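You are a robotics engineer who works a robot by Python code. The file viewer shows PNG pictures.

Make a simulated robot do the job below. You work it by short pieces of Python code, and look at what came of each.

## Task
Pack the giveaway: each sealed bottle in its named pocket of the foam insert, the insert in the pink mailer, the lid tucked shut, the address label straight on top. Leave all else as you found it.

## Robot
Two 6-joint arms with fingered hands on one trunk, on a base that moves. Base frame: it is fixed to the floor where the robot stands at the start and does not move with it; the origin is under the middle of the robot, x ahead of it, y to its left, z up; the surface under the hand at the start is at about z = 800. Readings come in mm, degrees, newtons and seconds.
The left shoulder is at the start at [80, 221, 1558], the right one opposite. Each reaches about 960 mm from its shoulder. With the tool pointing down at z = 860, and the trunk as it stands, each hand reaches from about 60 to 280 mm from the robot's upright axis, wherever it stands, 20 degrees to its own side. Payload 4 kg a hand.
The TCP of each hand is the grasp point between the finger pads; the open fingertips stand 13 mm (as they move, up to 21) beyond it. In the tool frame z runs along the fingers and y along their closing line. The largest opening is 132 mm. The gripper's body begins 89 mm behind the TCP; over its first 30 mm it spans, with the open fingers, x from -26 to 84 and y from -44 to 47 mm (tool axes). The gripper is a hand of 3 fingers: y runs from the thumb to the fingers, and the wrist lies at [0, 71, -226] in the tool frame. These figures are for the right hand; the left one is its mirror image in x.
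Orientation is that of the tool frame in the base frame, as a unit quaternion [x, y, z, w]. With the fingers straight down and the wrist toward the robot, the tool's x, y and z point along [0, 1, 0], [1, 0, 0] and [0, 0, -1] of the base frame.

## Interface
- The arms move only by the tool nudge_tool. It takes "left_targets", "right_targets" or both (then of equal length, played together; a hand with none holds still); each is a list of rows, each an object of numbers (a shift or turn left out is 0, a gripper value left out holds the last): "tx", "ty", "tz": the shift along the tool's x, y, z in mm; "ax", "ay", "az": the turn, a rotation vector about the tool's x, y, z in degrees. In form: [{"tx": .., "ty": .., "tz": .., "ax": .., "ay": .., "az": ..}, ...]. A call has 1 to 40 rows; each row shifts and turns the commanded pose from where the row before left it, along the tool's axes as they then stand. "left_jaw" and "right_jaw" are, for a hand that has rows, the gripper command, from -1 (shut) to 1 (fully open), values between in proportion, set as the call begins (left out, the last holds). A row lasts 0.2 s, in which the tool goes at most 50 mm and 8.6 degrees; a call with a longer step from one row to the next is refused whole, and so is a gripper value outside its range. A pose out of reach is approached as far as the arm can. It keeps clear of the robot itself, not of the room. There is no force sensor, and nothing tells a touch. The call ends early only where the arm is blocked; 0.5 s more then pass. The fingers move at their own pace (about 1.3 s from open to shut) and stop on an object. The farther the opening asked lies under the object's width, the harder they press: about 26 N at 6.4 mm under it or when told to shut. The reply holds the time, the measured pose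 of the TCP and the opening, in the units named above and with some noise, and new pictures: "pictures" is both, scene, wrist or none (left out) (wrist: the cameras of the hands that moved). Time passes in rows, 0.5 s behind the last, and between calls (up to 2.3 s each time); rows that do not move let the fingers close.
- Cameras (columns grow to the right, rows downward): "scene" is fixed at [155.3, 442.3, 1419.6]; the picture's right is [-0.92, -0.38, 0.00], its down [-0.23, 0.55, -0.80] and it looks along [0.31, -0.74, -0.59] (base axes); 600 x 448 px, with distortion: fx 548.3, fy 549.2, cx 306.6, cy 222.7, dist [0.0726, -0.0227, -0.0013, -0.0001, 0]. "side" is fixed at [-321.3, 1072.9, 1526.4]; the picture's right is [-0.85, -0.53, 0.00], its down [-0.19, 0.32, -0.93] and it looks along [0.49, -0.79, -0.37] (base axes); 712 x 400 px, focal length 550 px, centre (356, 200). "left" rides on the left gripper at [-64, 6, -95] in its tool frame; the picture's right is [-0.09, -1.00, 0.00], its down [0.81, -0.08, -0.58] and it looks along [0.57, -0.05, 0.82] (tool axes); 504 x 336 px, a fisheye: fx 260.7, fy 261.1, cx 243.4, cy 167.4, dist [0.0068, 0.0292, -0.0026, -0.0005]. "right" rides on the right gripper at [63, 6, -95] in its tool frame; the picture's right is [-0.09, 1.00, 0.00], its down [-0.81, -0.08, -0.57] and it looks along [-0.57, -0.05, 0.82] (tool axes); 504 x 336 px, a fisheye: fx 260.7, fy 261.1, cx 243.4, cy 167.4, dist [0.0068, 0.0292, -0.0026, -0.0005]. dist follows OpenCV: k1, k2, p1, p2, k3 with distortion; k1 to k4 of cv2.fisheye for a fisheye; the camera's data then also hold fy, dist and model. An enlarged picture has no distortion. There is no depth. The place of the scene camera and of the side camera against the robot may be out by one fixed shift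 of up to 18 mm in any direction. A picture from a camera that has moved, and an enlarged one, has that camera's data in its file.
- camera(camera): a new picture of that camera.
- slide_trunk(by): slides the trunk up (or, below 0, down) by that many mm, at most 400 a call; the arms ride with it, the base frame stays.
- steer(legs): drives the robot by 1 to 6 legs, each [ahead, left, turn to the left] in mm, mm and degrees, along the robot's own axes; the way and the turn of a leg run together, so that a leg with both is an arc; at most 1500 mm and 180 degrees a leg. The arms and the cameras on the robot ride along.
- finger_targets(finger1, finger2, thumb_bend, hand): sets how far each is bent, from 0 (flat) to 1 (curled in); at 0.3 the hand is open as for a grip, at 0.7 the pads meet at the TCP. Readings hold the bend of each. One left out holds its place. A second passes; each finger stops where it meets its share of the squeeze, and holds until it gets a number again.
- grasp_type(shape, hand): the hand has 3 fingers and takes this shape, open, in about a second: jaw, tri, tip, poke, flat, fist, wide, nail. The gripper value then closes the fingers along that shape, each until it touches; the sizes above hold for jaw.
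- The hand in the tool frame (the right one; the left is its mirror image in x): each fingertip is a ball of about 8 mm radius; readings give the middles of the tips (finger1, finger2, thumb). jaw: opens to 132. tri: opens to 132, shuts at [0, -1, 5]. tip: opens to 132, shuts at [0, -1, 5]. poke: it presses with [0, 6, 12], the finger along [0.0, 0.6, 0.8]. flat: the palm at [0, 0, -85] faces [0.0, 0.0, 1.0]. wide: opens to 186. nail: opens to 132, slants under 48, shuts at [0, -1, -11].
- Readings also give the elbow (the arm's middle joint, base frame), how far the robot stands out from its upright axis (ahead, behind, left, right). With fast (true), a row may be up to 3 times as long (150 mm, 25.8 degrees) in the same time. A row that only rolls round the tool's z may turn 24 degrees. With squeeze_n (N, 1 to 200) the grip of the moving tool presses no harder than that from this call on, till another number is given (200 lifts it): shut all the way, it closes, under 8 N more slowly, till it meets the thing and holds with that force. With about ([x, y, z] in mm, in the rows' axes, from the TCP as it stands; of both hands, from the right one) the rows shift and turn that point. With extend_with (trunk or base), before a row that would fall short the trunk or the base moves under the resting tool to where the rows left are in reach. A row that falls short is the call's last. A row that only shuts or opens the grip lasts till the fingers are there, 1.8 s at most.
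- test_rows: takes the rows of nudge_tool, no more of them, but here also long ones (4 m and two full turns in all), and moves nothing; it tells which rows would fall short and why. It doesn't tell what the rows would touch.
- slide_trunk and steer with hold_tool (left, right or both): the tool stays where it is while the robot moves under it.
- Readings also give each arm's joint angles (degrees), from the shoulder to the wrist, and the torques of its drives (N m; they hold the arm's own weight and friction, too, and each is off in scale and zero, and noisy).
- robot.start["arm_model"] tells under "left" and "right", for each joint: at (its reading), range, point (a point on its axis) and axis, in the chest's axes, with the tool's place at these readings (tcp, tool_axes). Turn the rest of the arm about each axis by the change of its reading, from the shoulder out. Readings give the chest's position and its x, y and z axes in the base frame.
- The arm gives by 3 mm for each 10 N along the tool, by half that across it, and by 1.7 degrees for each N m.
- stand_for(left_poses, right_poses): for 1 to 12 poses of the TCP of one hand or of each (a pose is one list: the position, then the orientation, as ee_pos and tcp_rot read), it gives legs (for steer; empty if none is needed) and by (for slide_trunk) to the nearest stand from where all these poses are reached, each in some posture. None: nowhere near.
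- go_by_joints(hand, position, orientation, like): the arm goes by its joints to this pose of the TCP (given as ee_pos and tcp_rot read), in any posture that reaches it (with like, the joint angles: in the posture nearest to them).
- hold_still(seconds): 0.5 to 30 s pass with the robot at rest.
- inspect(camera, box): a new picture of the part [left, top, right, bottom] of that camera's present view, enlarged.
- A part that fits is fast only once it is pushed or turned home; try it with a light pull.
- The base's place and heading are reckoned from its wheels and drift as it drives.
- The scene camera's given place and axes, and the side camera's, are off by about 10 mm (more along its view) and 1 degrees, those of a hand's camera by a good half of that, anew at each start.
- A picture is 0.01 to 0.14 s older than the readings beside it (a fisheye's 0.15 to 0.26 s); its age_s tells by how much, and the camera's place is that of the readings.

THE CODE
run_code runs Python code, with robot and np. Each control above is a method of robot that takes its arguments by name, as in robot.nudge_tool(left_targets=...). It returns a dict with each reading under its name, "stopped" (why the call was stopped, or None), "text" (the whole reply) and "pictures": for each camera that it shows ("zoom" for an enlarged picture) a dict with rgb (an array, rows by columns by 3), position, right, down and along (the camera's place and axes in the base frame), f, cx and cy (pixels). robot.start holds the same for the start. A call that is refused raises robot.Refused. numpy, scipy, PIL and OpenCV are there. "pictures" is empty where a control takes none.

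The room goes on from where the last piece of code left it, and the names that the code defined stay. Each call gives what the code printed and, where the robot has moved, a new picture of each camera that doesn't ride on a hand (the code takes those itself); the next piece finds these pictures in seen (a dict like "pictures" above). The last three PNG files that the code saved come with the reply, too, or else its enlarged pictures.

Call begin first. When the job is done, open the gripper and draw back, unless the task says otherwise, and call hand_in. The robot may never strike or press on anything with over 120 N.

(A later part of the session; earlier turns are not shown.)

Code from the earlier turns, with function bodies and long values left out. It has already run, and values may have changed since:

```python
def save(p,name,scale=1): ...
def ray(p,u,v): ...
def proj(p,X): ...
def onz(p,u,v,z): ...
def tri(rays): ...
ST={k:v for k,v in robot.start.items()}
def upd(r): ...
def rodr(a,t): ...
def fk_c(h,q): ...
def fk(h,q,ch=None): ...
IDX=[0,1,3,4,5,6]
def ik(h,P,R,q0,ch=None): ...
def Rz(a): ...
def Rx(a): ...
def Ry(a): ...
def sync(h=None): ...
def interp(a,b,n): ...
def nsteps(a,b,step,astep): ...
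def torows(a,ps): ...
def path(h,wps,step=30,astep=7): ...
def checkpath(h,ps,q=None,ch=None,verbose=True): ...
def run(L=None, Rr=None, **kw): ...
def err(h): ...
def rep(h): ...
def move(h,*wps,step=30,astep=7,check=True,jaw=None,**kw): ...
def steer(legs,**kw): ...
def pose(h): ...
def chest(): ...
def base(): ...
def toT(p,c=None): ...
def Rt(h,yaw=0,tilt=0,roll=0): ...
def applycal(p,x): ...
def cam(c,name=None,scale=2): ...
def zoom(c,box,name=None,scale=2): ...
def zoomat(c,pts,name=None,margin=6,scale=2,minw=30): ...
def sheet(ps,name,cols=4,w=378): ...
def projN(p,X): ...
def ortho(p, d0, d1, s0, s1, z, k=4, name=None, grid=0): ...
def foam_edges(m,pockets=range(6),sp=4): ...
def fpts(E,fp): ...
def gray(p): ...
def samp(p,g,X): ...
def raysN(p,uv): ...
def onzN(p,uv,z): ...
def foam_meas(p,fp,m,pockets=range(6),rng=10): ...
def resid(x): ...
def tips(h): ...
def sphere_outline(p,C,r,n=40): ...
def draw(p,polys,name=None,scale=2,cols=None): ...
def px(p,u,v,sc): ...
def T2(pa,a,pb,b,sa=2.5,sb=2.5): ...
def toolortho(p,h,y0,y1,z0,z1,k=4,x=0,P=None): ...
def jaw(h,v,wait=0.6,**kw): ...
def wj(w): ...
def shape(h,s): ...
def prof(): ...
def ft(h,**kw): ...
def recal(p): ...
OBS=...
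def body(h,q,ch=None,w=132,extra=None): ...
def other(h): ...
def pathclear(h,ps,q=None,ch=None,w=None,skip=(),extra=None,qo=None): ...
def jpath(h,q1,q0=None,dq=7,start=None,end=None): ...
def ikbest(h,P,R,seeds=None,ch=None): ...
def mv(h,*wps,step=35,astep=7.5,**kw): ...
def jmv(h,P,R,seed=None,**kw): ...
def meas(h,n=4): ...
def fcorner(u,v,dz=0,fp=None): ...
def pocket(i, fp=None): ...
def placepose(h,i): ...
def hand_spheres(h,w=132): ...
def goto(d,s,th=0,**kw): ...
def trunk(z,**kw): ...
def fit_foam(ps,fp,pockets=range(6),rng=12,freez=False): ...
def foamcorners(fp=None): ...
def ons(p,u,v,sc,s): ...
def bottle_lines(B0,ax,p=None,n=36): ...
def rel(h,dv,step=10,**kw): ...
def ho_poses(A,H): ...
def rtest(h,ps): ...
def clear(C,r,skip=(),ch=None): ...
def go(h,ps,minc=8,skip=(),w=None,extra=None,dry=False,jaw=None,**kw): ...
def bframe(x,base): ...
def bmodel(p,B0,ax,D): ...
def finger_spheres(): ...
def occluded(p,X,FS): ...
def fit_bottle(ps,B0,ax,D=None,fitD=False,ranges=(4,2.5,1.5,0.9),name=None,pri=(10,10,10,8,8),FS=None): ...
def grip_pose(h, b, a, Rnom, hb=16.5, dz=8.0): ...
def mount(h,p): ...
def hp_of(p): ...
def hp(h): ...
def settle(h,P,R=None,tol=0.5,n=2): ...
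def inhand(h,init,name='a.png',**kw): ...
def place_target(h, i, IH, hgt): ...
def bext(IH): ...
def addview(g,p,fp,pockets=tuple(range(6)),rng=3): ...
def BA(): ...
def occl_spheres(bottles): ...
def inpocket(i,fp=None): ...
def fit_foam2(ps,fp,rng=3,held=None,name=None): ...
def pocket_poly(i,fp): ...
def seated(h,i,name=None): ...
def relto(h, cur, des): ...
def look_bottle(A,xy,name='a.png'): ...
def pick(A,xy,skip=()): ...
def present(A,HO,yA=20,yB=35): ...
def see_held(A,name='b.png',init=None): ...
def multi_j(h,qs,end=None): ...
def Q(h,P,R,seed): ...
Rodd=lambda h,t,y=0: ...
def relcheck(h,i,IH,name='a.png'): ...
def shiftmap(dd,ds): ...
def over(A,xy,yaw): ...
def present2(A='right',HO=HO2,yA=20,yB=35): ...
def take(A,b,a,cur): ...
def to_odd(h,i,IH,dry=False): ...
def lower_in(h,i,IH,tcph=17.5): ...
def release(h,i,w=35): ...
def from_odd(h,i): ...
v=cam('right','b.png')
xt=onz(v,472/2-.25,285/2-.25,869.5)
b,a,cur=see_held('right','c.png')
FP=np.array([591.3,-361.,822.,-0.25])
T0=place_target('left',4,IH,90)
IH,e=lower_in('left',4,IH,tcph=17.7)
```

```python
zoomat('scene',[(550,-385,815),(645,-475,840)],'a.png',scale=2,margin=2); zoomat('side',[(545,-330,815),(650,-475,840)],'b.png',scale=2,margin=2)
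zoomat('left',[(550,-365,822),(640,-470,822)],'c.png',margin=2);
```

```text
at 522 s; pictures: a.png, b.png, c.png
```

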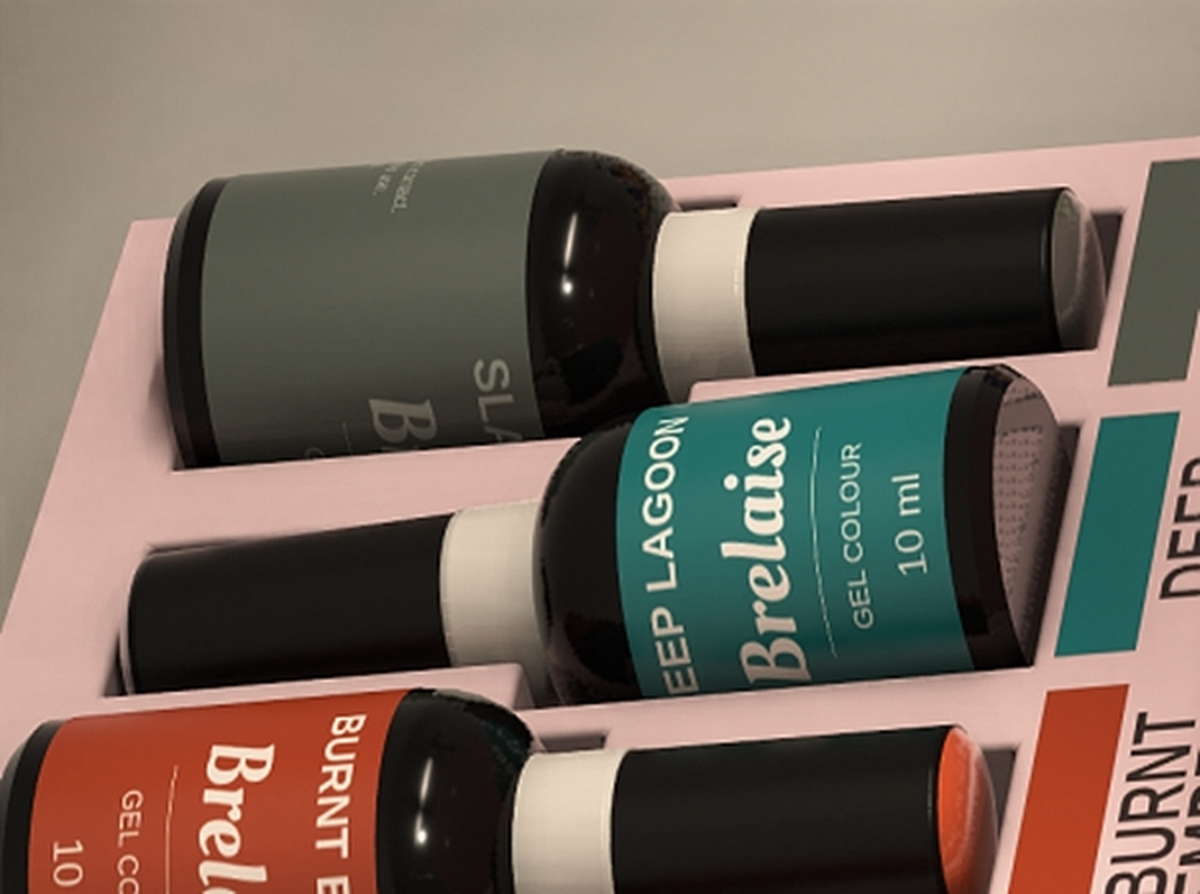

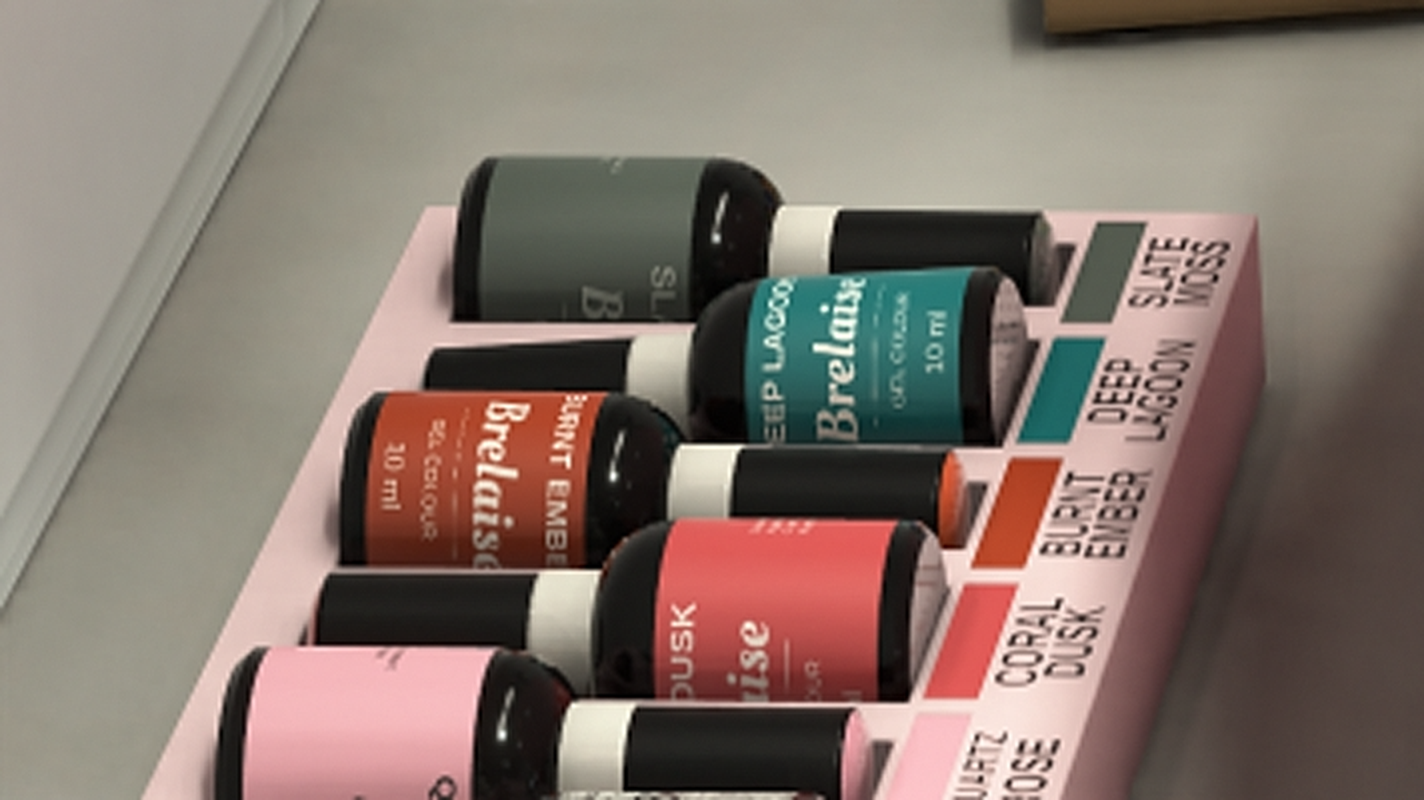

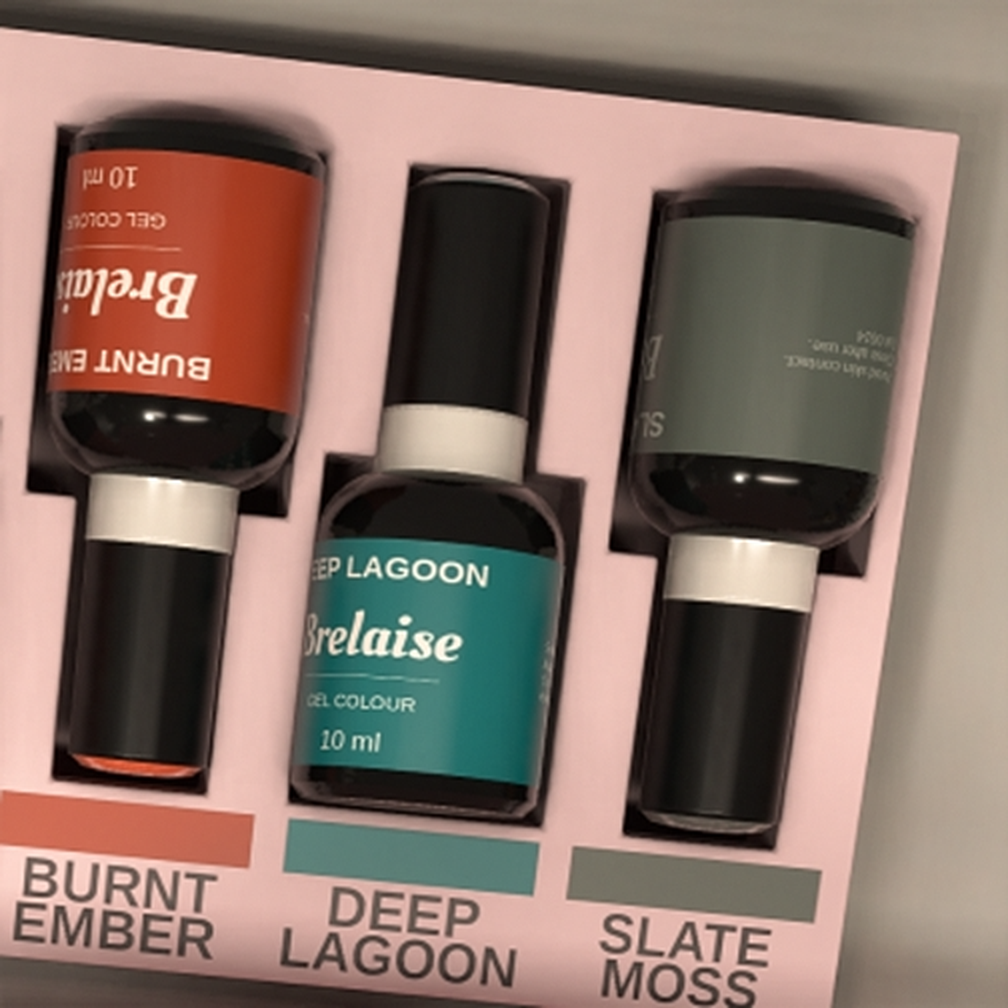

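```python
c,a=pocket(4); Pp=c-a*27+[0,21,0]
mv('left',((575,Pp[1],1020),Rt('left',0,3)),(np.r_[Pp[:2],900],Rt('left',0,0)),jaw=wj(20),w=132,minc=4)
mv('left',(np.r_[Pp[:2],857],None),step=15,skip=('foam',)); upd(robot.hold_still(seconds=0.5))
z=zoomat('left',foamcorners(),margin=4); fp=fit_foam2([z],FP,rng=4); P,R=hp_of(z); print(P,pocket(4,fp)[0],ST['left_fingertips'])
zoomat('scene',[(550,-385,815),(645,-475,850)],'a.png',scale=1.6,margin=2); zoomat('left',[(550,-365,822),(640,-470,822)],'c.png',margin=2);
```

```text
left rows 8 ik 0.0 jump 8 q [ 10.  17.   0.  68.  39. -93.  80.] {'wall': 33, 'lid': 39, 'foam': 51, 'box': 75} 
left pos [ 568.69 -393.66  902.6 ] err [-1.33 -0.93  2.6 ] [ 0.11 -0.03  0.24] w 20.3 q [10.2, 15.9, 0.0, 71.3, 39.3, -93.8, 80.8]
left rows 3 ik 0.0 jump 6 q [ 10.  19.   0.  58.  39. -86.  75.] {'lid': 28, 'wall': 33, 'table': 46, 'box': 68} 
left pos [ 570.51 -391.85  859.1 ] err [0.49 0.88 2.1 ] [ 0.19 -0.17  0.24] w 19.5 q [10.3, 18.2, 0.0, 60.5, 39.3, -87.2, 75.3]
foam [ 589.96 -359.16  821.27   -0.17] sd [0.05 0.07 0.08 0.05] n [61] med 0.10
[ 569.78 -391.86  858.28] [ 595.75 -411.99  821.27] [[-12.2, 17.7, 5.1], [12.3, 17.7, 5.4], [0.7, -18.8, 3.5]]
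at 525 s; pictures: scene, side, a.png, c.png
```

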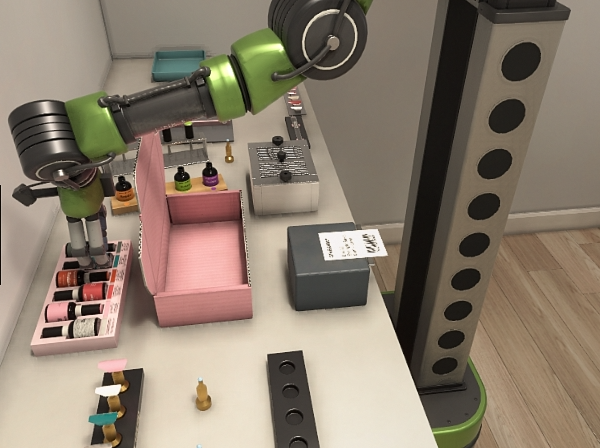

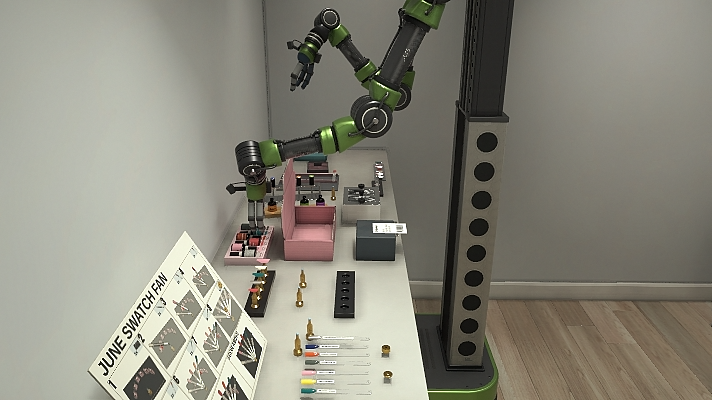

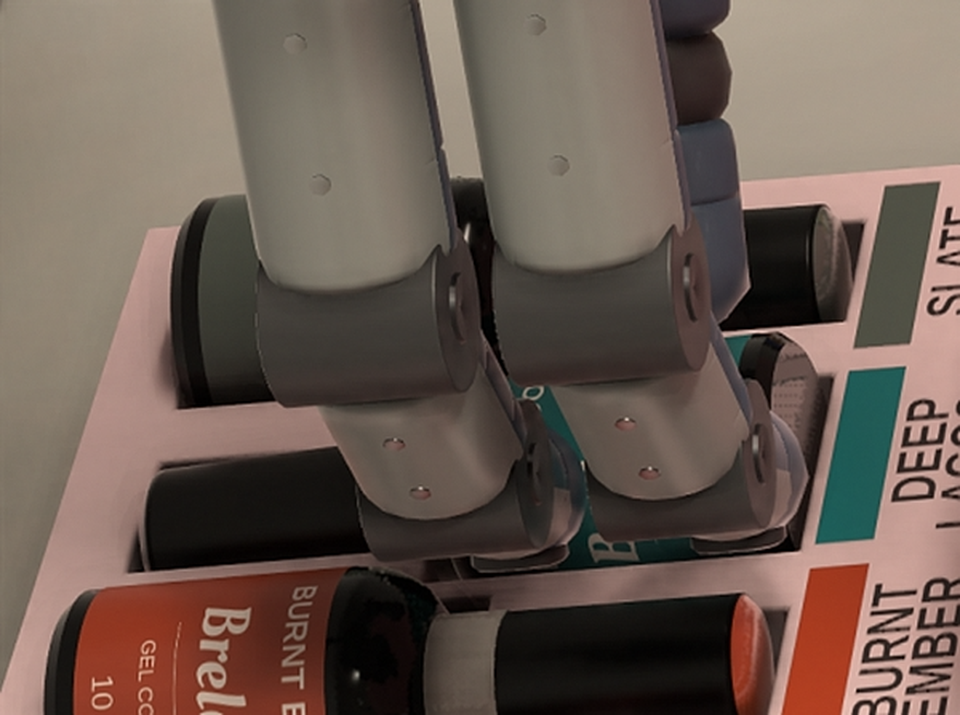

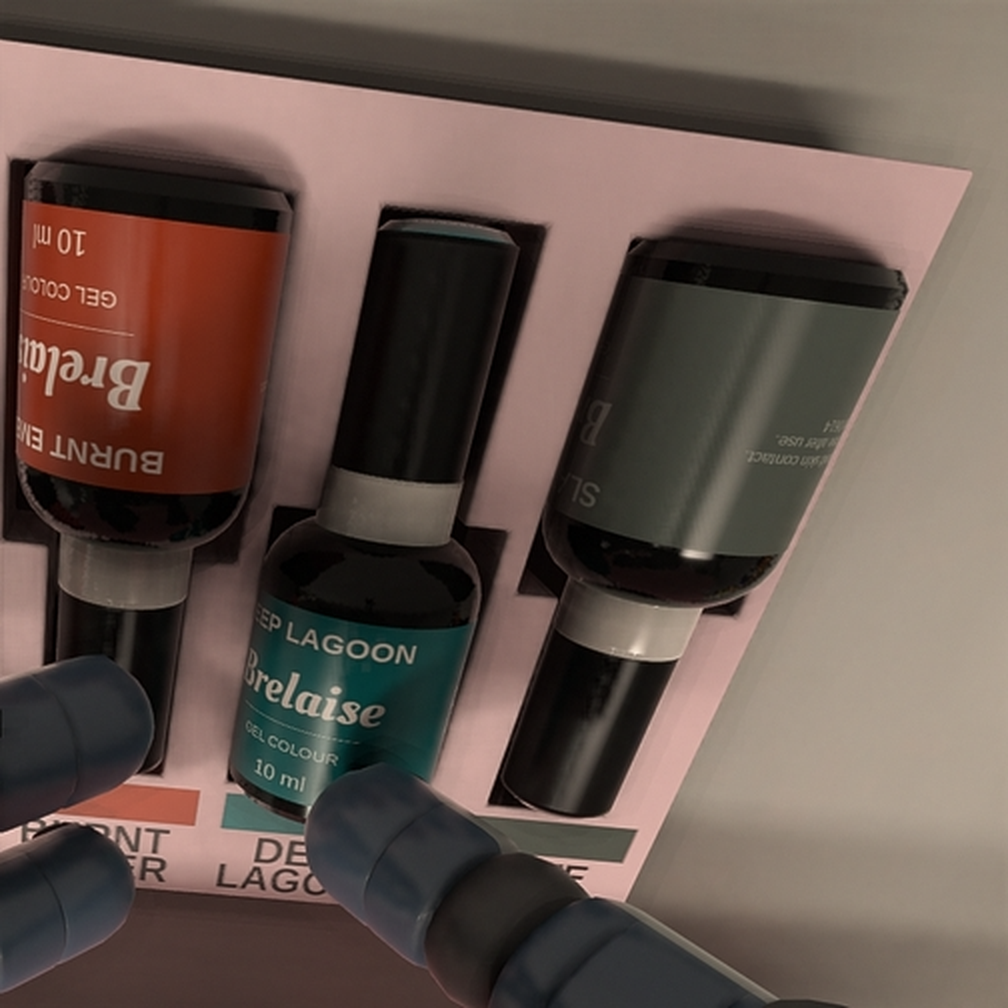

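```python
rel('left',[0,0,-7],step=2); zoomat('scene',[(550,-385,815),(645,-475,850)],'a.png',scale=1.3,margin=2)
rel('left',[0,0,-2.5],step=1.5); zoomat('scene',[(550,-385,815),(645,-475,850)],'b.png',scale=1.3,margin=2)
rel('left',[0,0,70],step=15)
zoomat('side',[(545,-330,815),(650,-475,840)],'c.png',scale=1.6,margin=2);
```

```text
left pos [ 569.58 -393.74  853.  ] err [-0.44 -1.01  3.  ] [ 0.11 -0.03  0.24] w 19.5 q [10.2, 18.5, 0.0, 58.8, 39.3, -86.2, 74.6]
left pos [ 570.93 -394.22  851.6 ] err [ 0.91 -1.49  4.1 ] [-0.03 -0.11  0.24] w 19.4 q [10.2, 18.7, 0.0, 58.3, 39.5, -85.9, 74.3]
left pos [ 568.47 -393.05  920.3 ] err [-1.55 -0.33  2.8 ] [ 0.19 -0.17  0.24] w 20.6 q [10.2, 15.5, 0.0, 74.7, 39.5, -96.0, 82.7]
at 528 s; pictures: scene, side, a.png, b.png, c.png
```

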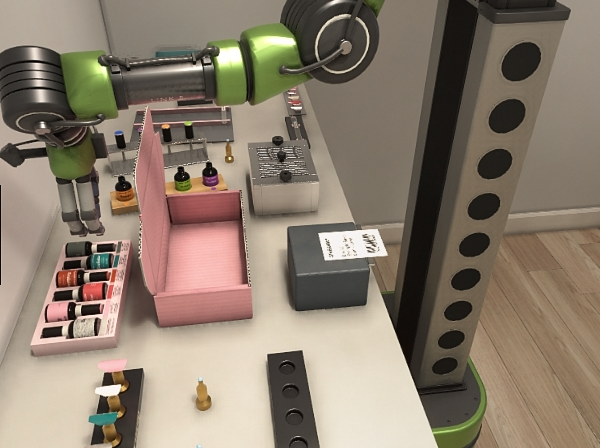

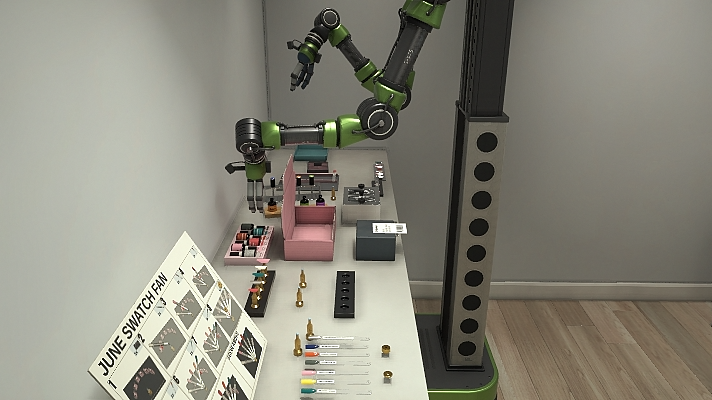

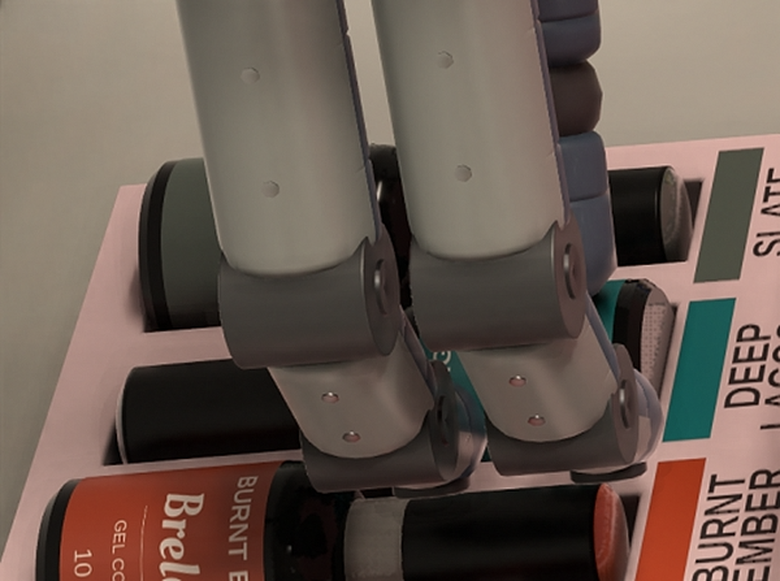

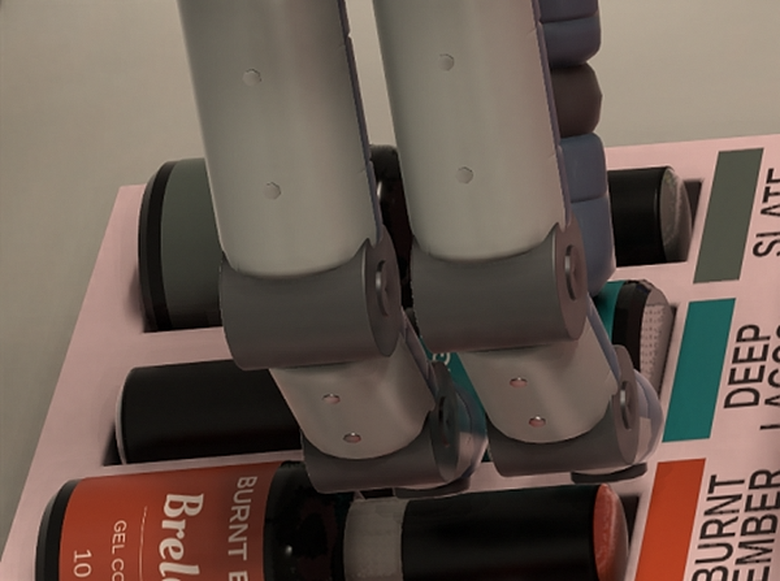

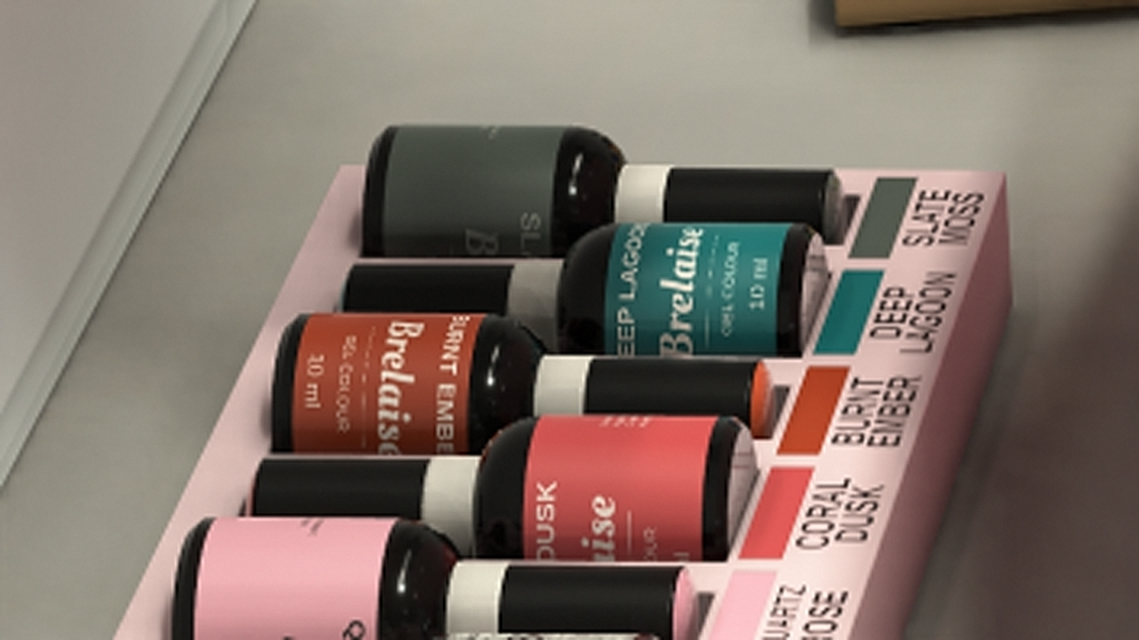

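```python
mv('left',((575,-390,1020),Rt('left',0,3)),((520,-380,1130),Rt('left',0,32)))
TIPF=np.array([0,74,5.])
def fpose(h,F,p,r,al=0,yaw=0,tip=None):
    R=Rz(yaw)@Rx(al)@Rt(h,0,p,-r if h=='left' else r); return np.array(F,float)-R@(TIPF if tip is None else tip),R
THUMB={'left':None,'right':None}
_hs=hand_spheres
def hand_spheres(h,w=132):
    C,r=_hs(h,w)
    if THUMB[h]=='in':
        C=C.copy(); C[-4:]=[(0,31,-29),(0,5,-34),(0,-23,-35),(0,-27,-62)]
    return C,r
THUMB={'left':'in','right':'in'}
for bd,bs,zc in [(25,-380,1535),(25,-400,1500),(0,-400,1500),(-20,-400,1480),(25,-400,1560)]:
    ch=(np.array([bd,bs,zc],float),np.eye(3)); print(bd,bs,zc)
    for nm,dc,sc,z,rl,rr in [('pick',595,-360,810,18,28),('high',595,-360,1075,18,28),('mid',500,-400,1075,18,22),('front',412,-385,1075,18,18),('box',412,-385,850,18,10)]:
        s_='   '+nm
        for h,sg,r in [('left',1,rl),('right',-1,rr)]:
            q,e=ik(h,*fpose(h,(dc,sc+sg*115,z),12,r),[0,10,0,90,55,-85,70],ch); c=clear(*body(h,q,ch),('foam','table','box')); c=sorted(c.items(),key=lambda x:x[1])[:2]
            s_+=' | e%.0f %s %s'%(e,np.round(q[IDX]).astype(int),[(k,round(v)) for k,v in c])
        print(s_)
THUMB={'left':None,'right':None}
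```

```text
left rows 7 ik 0.0 jump 11 q [  17.   -3.    0.  127.   48. -102.   81.] {'wall': 33, 'lid': 46, 'foam': 102, 'box': 108} 
left pos [ 518.39 -382.22 1131.5 ] err [-1.61 -2.22  1.5 ] [ 0.24 -0.07  0.26] w 20.6 q [17.1, -3.6, 0.0, 128.7, 48.0, -101.5, 82.1]
25 -380 1535
   pick | e0 [ -2  17  51  63 -71  61] [('nails', 15), ('lid', 26)] | e0 [ -3  20  44  73 -74  55] [('lid', -22), ('wall', 38)]
   high | e0 [ -2  13 102  58 -95 102] [('wall', 37), ('lid', 96)] | e0 [ -3  13  99  67 -92 101] [('wall', 38), ('lid', 96)]
   mid | e0 [ -9   0 118  55 -92 109] [('lid', 25), ('wall', 132)] | e0 [  0  -1 118  63 -97 104] [('lid', 25), ('wall', 133)]
   front | e0 [ -9 -13 132  55 -92 108] [('lid', 57), ('printer', 203)] | e0 [ -7 -14 132  56 -93 107] [('lid', 57), ('dust', 196)]
   box | e0 [ -9 -15  95  60 -71  76] [('lid', 7), ('printer', 77)] | e0 [-14 -15  96  51 -66  82] [('lid', 6), ('openb', 53)]
25 -400 1500
   pick | e0 [  0  14  62  61 -77  67] [('nails', 15), ('lid', 22)] | e0 [ -5  16  56  72 -75  64] [('lid', -29), ('wall', 38)]
   high | e0 [   0   15  105   59 -100  106] [('wall', 37), ('lid', 96)] | e0 [ -5  15 103  67 -92 107] [('wall', 38), ('lid', 96)]
   mid | e0 [ -6   2 122  57 -97 112] [('lid', 25), ('wall', 132)] | e0 [ -4   2 122  62 -97 111] [('lid', 25), ('wall', 133)]
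   front | e0 [ -5 -11 136  58 -99 112] [('lid', 57), ('printer', 203)] | e0 [-11 -11 135  54 -94 115] [('lid', 57), ('dust', 194)]
   box | e0 [ -5 -17 102  59 -77  79] [('lid', 7), ('printer', 77)] | e0 [-18 -15 102  49 -67  90] [('lid', 6), ('openb', 53)]
0 -400 1500
   pick | e0 [  0  19  55  61 -76  65] [('nails', 15), ('lid', 23)] | e0 [ -5  21  48  73 -74  61] [('lid', -28), ('wall', 38)]
   high | e0 [  0  19 100  59 -99 104] [('wall', 37), ('lid', 96)] | e0 [ -5  19  98  67 -91 105] [('wall', 38), ('lid', 96)]
   mid | e0 [ -6   6 118  57 -97 111] [('lid', 25), ('wall', 132)] | e0 [ -3   5 117  62 -97 110] [('lid', 25), ('wall', 133)]
   front | e0 [ -5  -7 132  58 -99 112] [('lid', 57), ('printer', 203)] | e0 [-10  -7 132  55 -95 115] [('lid', 57), ('dust', 193)]
   box | e0 [ -5 -13  99  59 -78  79] [('lid', 7), ('printer', 77)] | e0 [-16 -12  99  49 -68  90] [('lid', 6), ('openb', 53)]
-20 -400 1480
   pick | e0 [  0  21  55  61 -77  67] [('nails', 15), ('lid', 23)] | e0 [ -5  24  48  72 -75  63] [('lid', -29), ('wall', 38)]
   high | e0 [   0   23   98   59 -100  106] [('wall', 37), ('lid', 96)] | e0 [ -5  22  95  67 -92 106] [('wall', 38), ('lid', 96)]
   mid | e0 [ -5  10 116  58 -99 113] [('lid', 25), ('wall', 132)] | e0 [ -3  10 116  62 -99 112] [('lid', 25), ('wall', 133)]
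   front | e0 [  -4   -2  131   59 -101  115] [('lid', 57), ('printer', 183)] | e0 [-10  -2 131  56 -98 117] [('lid', 57), ('dust', 171)]
   box | e0 [ -4 -10 100  58 -80  82] [('lid', 7), ('printer', 77)] | e0 [-15  -9 100  48 -72  92] [('lid', 6), ('openb', 53)]
25 -400 1560
   pick | e0 [  0  20  41  65 -70  54] [('nails', 15), ('lid', 26)] | e0 [ -5  26  29  77 -70  46] [('lid', -13), ('wall', 38)]
   high | e0 [  0  12  99  58 -95  98] [('wall', 37), ('lid', 96)] | e0 [ -5  12  96  67 -88  98] [('wall', 38), ('lid', 96)]
   mid | e0 [ -6  -2 116  56 -92 103] [('lid', 25), ('wall', 132)] | e0 [ -4  -2 115  61 -92 102] [('lid', 25), ('wall', 133)]
   front | e0 [ -5 -15 129  57 -92 102] [('lid', 57), ('printer', 203)] | e0 [-11 -15 128  54 -88 106] [('lid', 57), ('dust', 196)]
   box | e0 [ -5 -14  90  61 -72  70] [('lid', 7), ('printer', 77)] | e0 [-18 -13  90  52 -61  82] [('lid', 6), ('openb', 53)]
at 531 s; pictures: scene, side
```

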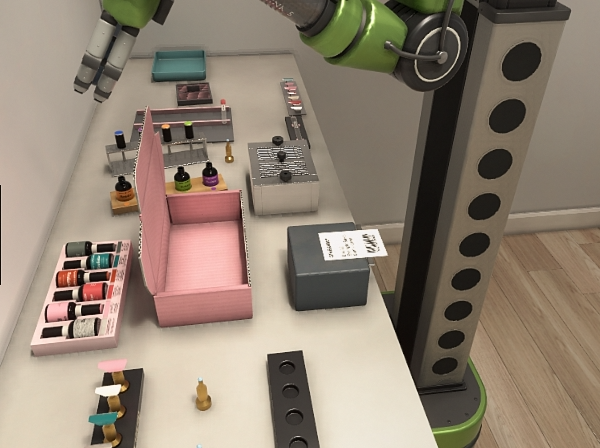

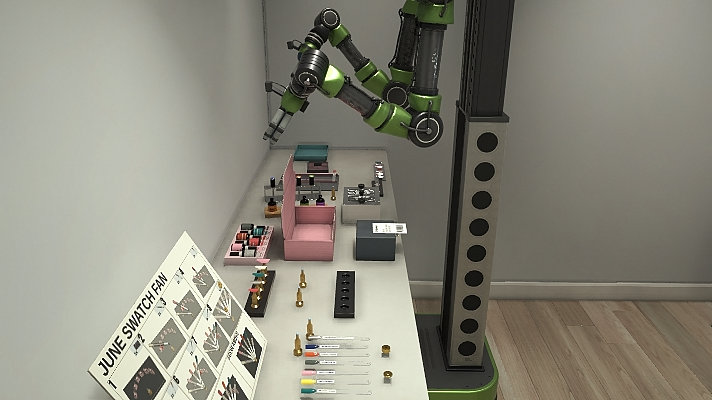

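```python
import inspect as _i
names=[k for k,v in list(globals().items()) if callable(v) and getattr(v,'__module__',None) in (None,'__main__',globals().get('__name__')) and not k.startswith('_')]
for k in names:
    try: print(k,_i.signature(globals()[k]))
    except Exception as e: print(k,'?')
print(OBS)
print(FP)
print(base(),chest())
print(pose('left'),pose('right'))
cam('scene','a.png'); cam('side','b.png'); cam('left','c.png')
```

```text
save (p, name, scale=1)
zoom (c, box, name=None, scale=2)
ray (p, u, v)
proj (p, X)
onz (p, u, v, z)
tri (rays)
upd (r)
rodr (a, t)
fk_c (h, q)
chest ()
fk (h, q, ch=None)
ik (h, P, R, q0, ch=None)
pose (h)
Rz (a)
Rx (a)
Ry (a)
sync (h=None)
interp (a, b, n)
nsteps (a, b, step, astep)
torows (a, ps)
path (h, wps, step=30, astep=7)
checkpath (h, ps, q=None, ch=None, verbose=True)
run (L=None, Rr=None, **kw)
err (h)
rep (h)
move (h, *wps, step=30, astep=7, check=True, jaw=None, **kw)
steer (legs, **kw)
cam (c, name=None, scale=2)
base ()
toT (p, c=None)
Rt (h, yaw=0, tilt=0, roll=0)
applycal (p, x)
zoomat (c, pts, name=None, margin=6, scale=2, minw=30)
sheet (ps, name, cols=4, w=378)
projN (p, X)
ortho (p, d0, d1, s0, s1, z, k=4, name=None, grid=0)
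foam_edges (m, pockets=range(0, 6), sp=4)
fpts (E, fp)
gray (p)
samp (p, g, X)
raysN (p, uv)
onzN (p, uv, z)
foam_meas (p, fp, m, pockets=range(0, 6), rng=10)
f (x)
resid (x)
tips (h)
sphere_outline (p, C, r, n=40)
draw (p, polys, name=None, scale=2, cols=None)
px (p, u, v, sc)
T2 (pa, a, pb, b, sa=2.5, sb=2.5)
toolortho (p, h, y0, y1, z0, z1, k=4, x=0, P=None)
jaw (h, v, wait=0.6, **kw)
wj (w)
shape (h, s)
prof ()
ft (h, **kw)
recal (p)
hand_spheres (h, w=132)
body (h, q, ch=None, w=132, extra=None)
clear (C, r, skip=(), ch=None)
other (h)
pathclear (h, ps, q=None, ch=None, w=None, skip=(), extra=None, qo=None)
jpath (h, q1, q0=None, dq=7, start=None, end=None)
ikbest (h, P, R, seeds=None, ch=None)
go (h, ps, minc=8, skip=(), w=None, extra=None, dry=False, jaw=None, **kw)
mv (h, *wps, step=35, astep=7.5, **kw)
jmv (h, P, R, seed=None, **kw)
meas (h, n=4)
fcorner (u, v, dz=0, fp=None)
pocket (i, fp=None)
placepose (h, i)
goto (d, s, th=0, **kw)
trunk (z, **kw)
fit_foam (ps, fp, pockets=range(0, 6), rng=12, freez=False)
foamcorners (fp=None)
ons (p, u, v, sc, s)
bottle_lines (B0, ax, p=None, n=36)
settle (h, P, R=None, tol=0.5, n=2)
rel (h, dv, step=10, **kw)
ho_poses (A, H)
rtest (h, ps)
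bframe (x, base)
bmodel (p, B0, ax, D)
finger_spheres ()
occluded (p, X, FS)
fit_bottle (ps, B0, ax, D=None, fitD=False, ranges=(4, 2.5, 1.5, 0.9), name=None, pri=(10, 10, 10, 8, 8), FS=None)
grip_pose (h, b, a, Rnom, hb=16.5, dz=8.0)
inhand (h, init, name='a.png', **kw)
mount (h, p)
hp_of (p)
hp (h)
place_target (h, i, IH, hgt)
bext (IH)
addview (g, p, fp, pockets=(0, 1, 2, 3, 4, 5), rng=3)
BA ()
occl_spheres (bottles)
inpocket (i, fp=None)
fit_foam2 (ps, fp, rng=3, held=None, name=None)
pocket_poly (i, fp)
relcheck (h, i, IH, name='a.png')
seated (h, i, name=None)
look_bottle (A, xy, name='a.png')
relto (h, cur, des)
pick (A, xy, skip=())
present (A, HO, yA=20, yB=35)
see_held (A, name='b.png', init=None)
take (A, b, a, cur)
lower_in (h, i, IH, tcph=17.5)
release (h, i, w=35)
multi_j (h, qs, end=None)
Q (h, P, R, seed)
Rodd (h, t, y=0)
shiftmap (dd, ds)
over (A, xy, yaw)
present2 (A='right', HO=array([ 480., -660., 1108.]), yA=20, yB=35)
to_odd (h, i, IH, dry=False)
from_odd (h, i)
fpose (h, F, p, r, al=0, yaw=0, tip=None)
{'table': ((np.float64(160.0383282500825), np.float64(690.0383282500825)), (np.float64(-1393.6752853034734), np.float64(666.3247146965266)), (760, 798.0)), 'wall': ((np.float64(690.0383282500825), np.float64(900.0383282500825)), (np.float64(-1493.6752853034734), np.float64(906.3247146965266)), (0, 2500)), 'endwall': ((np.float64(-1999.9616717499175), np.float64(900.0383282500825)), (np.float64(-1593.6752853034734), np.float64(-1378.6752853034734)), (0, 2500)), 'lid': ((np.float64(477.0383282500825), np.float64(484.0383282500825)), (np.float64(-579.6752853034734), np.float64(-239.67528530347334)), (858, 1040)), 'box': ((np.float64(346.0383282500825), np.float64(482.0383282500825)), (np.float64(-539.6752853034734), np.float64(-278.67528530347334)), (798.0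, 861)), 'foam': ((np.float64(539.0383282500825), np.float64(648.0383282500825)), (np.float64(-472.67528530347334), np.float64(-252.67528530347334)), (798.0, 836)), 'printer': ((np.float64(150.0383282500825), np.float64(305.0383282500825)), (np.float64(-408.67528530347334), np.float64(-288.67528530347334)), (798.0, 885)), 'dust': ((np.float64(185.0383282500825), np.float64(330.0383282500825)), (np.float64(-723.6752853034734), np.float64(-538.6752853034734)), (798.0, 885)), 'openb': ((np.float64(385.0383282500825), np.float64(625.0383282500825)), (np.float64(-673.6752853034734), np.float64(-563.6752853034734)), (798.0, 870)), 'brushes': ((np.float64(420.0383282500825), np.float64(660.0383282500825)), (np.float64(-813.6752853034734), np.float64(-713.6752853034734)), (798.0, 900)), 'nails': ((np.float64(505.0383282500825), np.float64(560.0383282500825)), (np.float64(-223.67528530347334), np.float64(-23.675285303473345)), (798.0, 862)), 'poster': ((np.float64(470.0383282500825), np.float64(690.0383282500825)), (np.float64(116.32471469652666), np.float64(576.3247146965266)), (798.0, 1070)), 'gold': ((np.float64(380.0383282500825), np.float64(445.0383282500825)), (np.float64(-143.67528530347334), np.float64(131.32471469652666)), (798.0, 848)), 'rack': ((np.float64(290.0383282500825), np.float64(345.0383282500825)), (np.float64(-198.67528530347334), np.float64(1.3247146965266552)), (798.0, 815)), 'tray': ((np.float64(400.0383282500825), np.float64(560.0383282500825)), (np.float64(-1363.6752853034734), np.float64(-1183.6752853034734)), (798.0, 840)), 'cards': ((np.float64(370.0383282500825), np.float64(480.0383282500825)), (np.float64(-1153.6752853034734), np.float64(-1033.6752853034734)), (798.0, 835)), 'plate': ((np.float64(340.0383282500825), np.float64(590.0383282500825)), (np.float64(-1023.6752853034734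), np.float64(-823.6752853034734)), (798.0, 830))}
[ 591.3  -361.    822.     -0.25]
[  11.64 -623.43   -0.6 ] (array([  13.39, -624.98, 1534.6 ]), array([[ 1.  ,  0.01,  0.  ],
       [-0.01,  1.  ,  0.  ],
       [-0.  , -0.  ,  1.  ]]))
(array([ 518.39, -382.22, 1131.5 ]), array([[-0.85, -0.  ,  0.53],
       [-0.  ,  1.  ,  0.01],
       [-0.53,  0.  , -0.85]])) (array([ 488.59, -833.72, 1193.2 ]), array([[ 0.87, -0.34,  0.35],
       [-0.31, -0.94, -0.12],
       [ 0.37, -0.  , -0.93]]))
at 531 s; pictures: a.png, b.png, c.png
```

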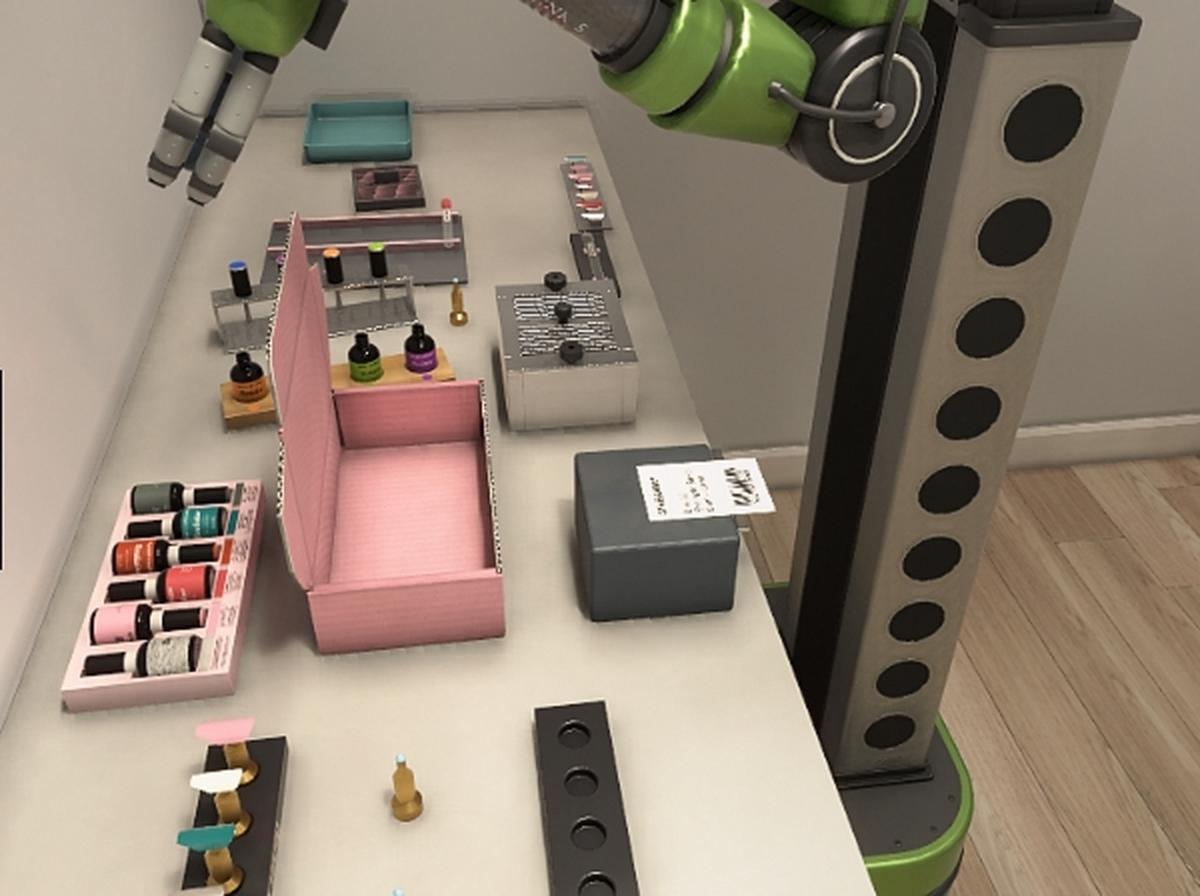

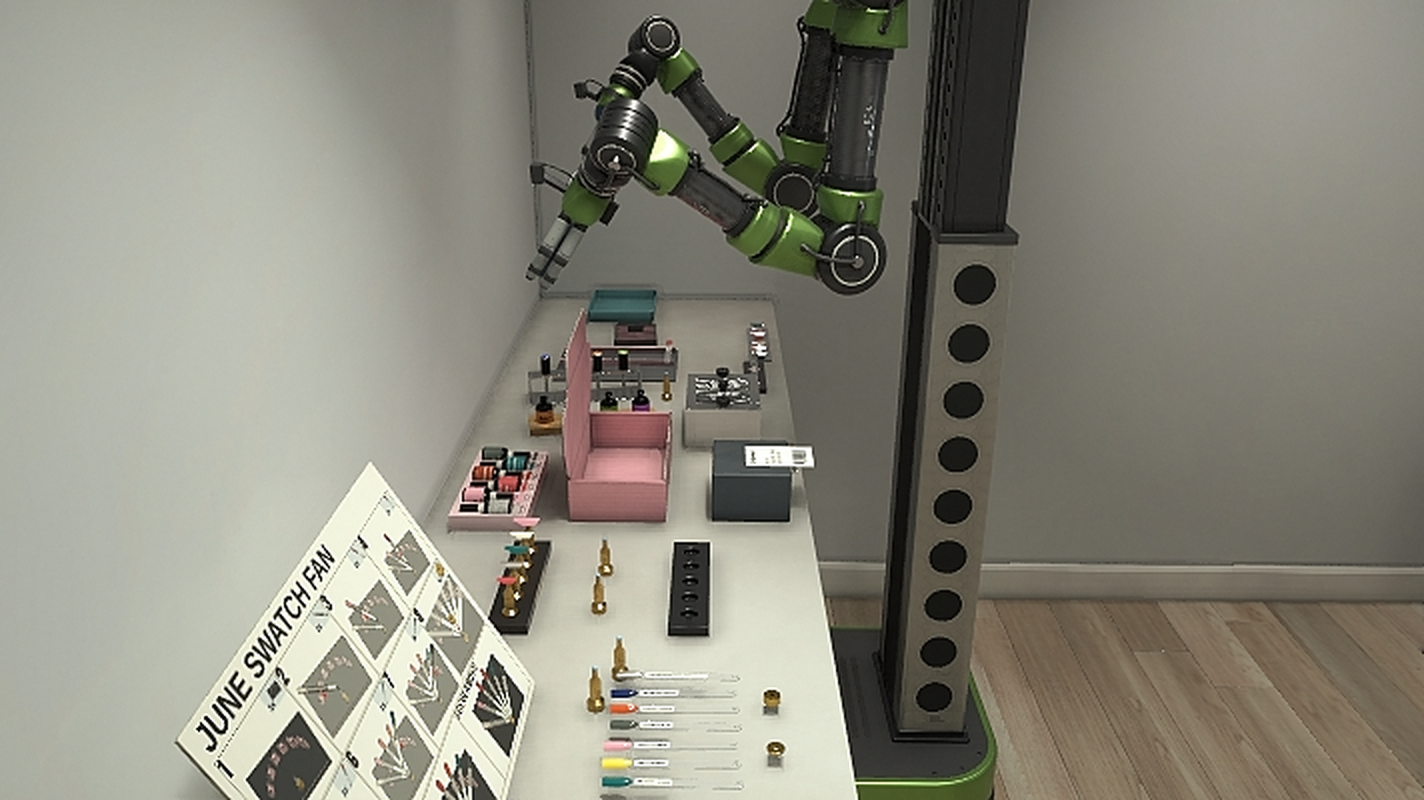

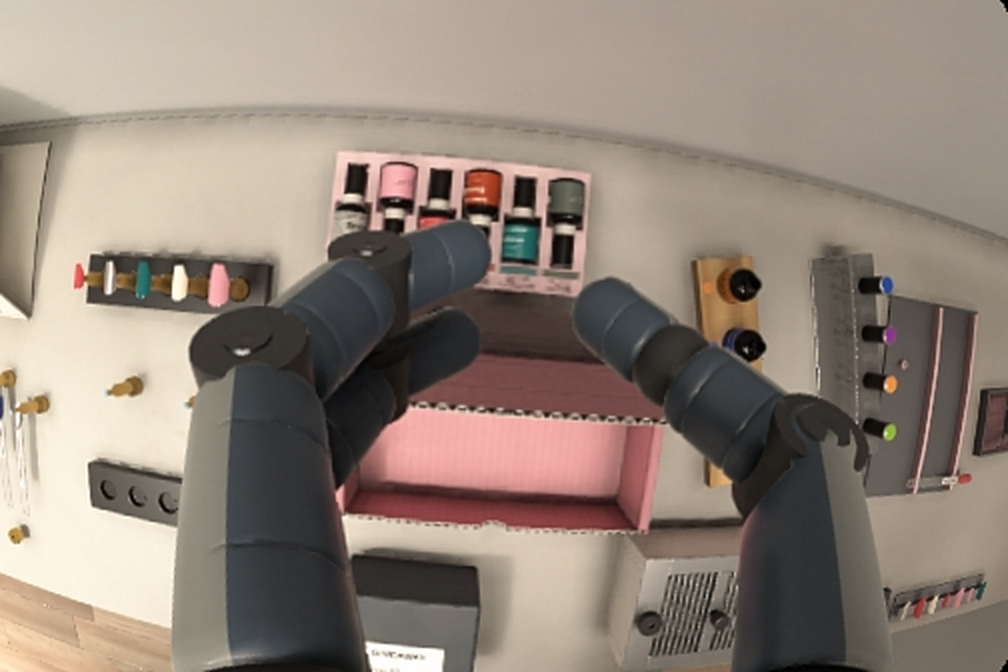

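```python
sh=6.3
OBS['lid']=((477,484),(-533+sh,-299+sh),(858,1040))
OBS['dflap']=((477,484),(-585+sh,-247+sh),(858,975))
print(ST['left_joints'] if 'left_joints' in ST else list(ST.keys()))
for h in ('left','right'): print(h,hp(h)[0])
goto(20,-395,0)
print(base(),chest()[0],pose('left')[0],pose('right')[0])
zl=cam('left','a.png'); zr=cam('right','b.png')
```

```text
['stopped', 'text', 'time_s', 'left_ee_pos', 'left_tcp_rot', 'left_grip_width', 'left_shape', 'left_bend', 'left_fingertips', 'left_joint angles', 'left_joint torques', 'left_elbow', 'right_ee_pos', 'right_tcp_rot', 'right_grip_width', 'right_shape', 'right_bend', 'right_fingertips', 'right_joint angles', 'right_joint torques', 'right_elbow', 'trunk travel left (down, up)', 'robot x, y, heading', 'stands out', 'chest position', 'chest axes', 'pictures', 'arm_model', "left joints allow a turn about the tool's z of", "right joints allow a turn about the tool's z of", 'right hand out of reach, approached as far as the arm can']
left [ 517.54 -382.7  1131.57]
right [ 488.06 -832.68 1190.87]
base [  22.47 -395.04    0.1 ] None
[  22.47 -395.04    0.1 ] [  22.82 -397.14 1534.3 ] [ 524.24 -151.24 1129.9 ] [ 498.68 -601.59 1191.1 ]
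at 534 s; pictures: scene, side, a.png, b.png
```

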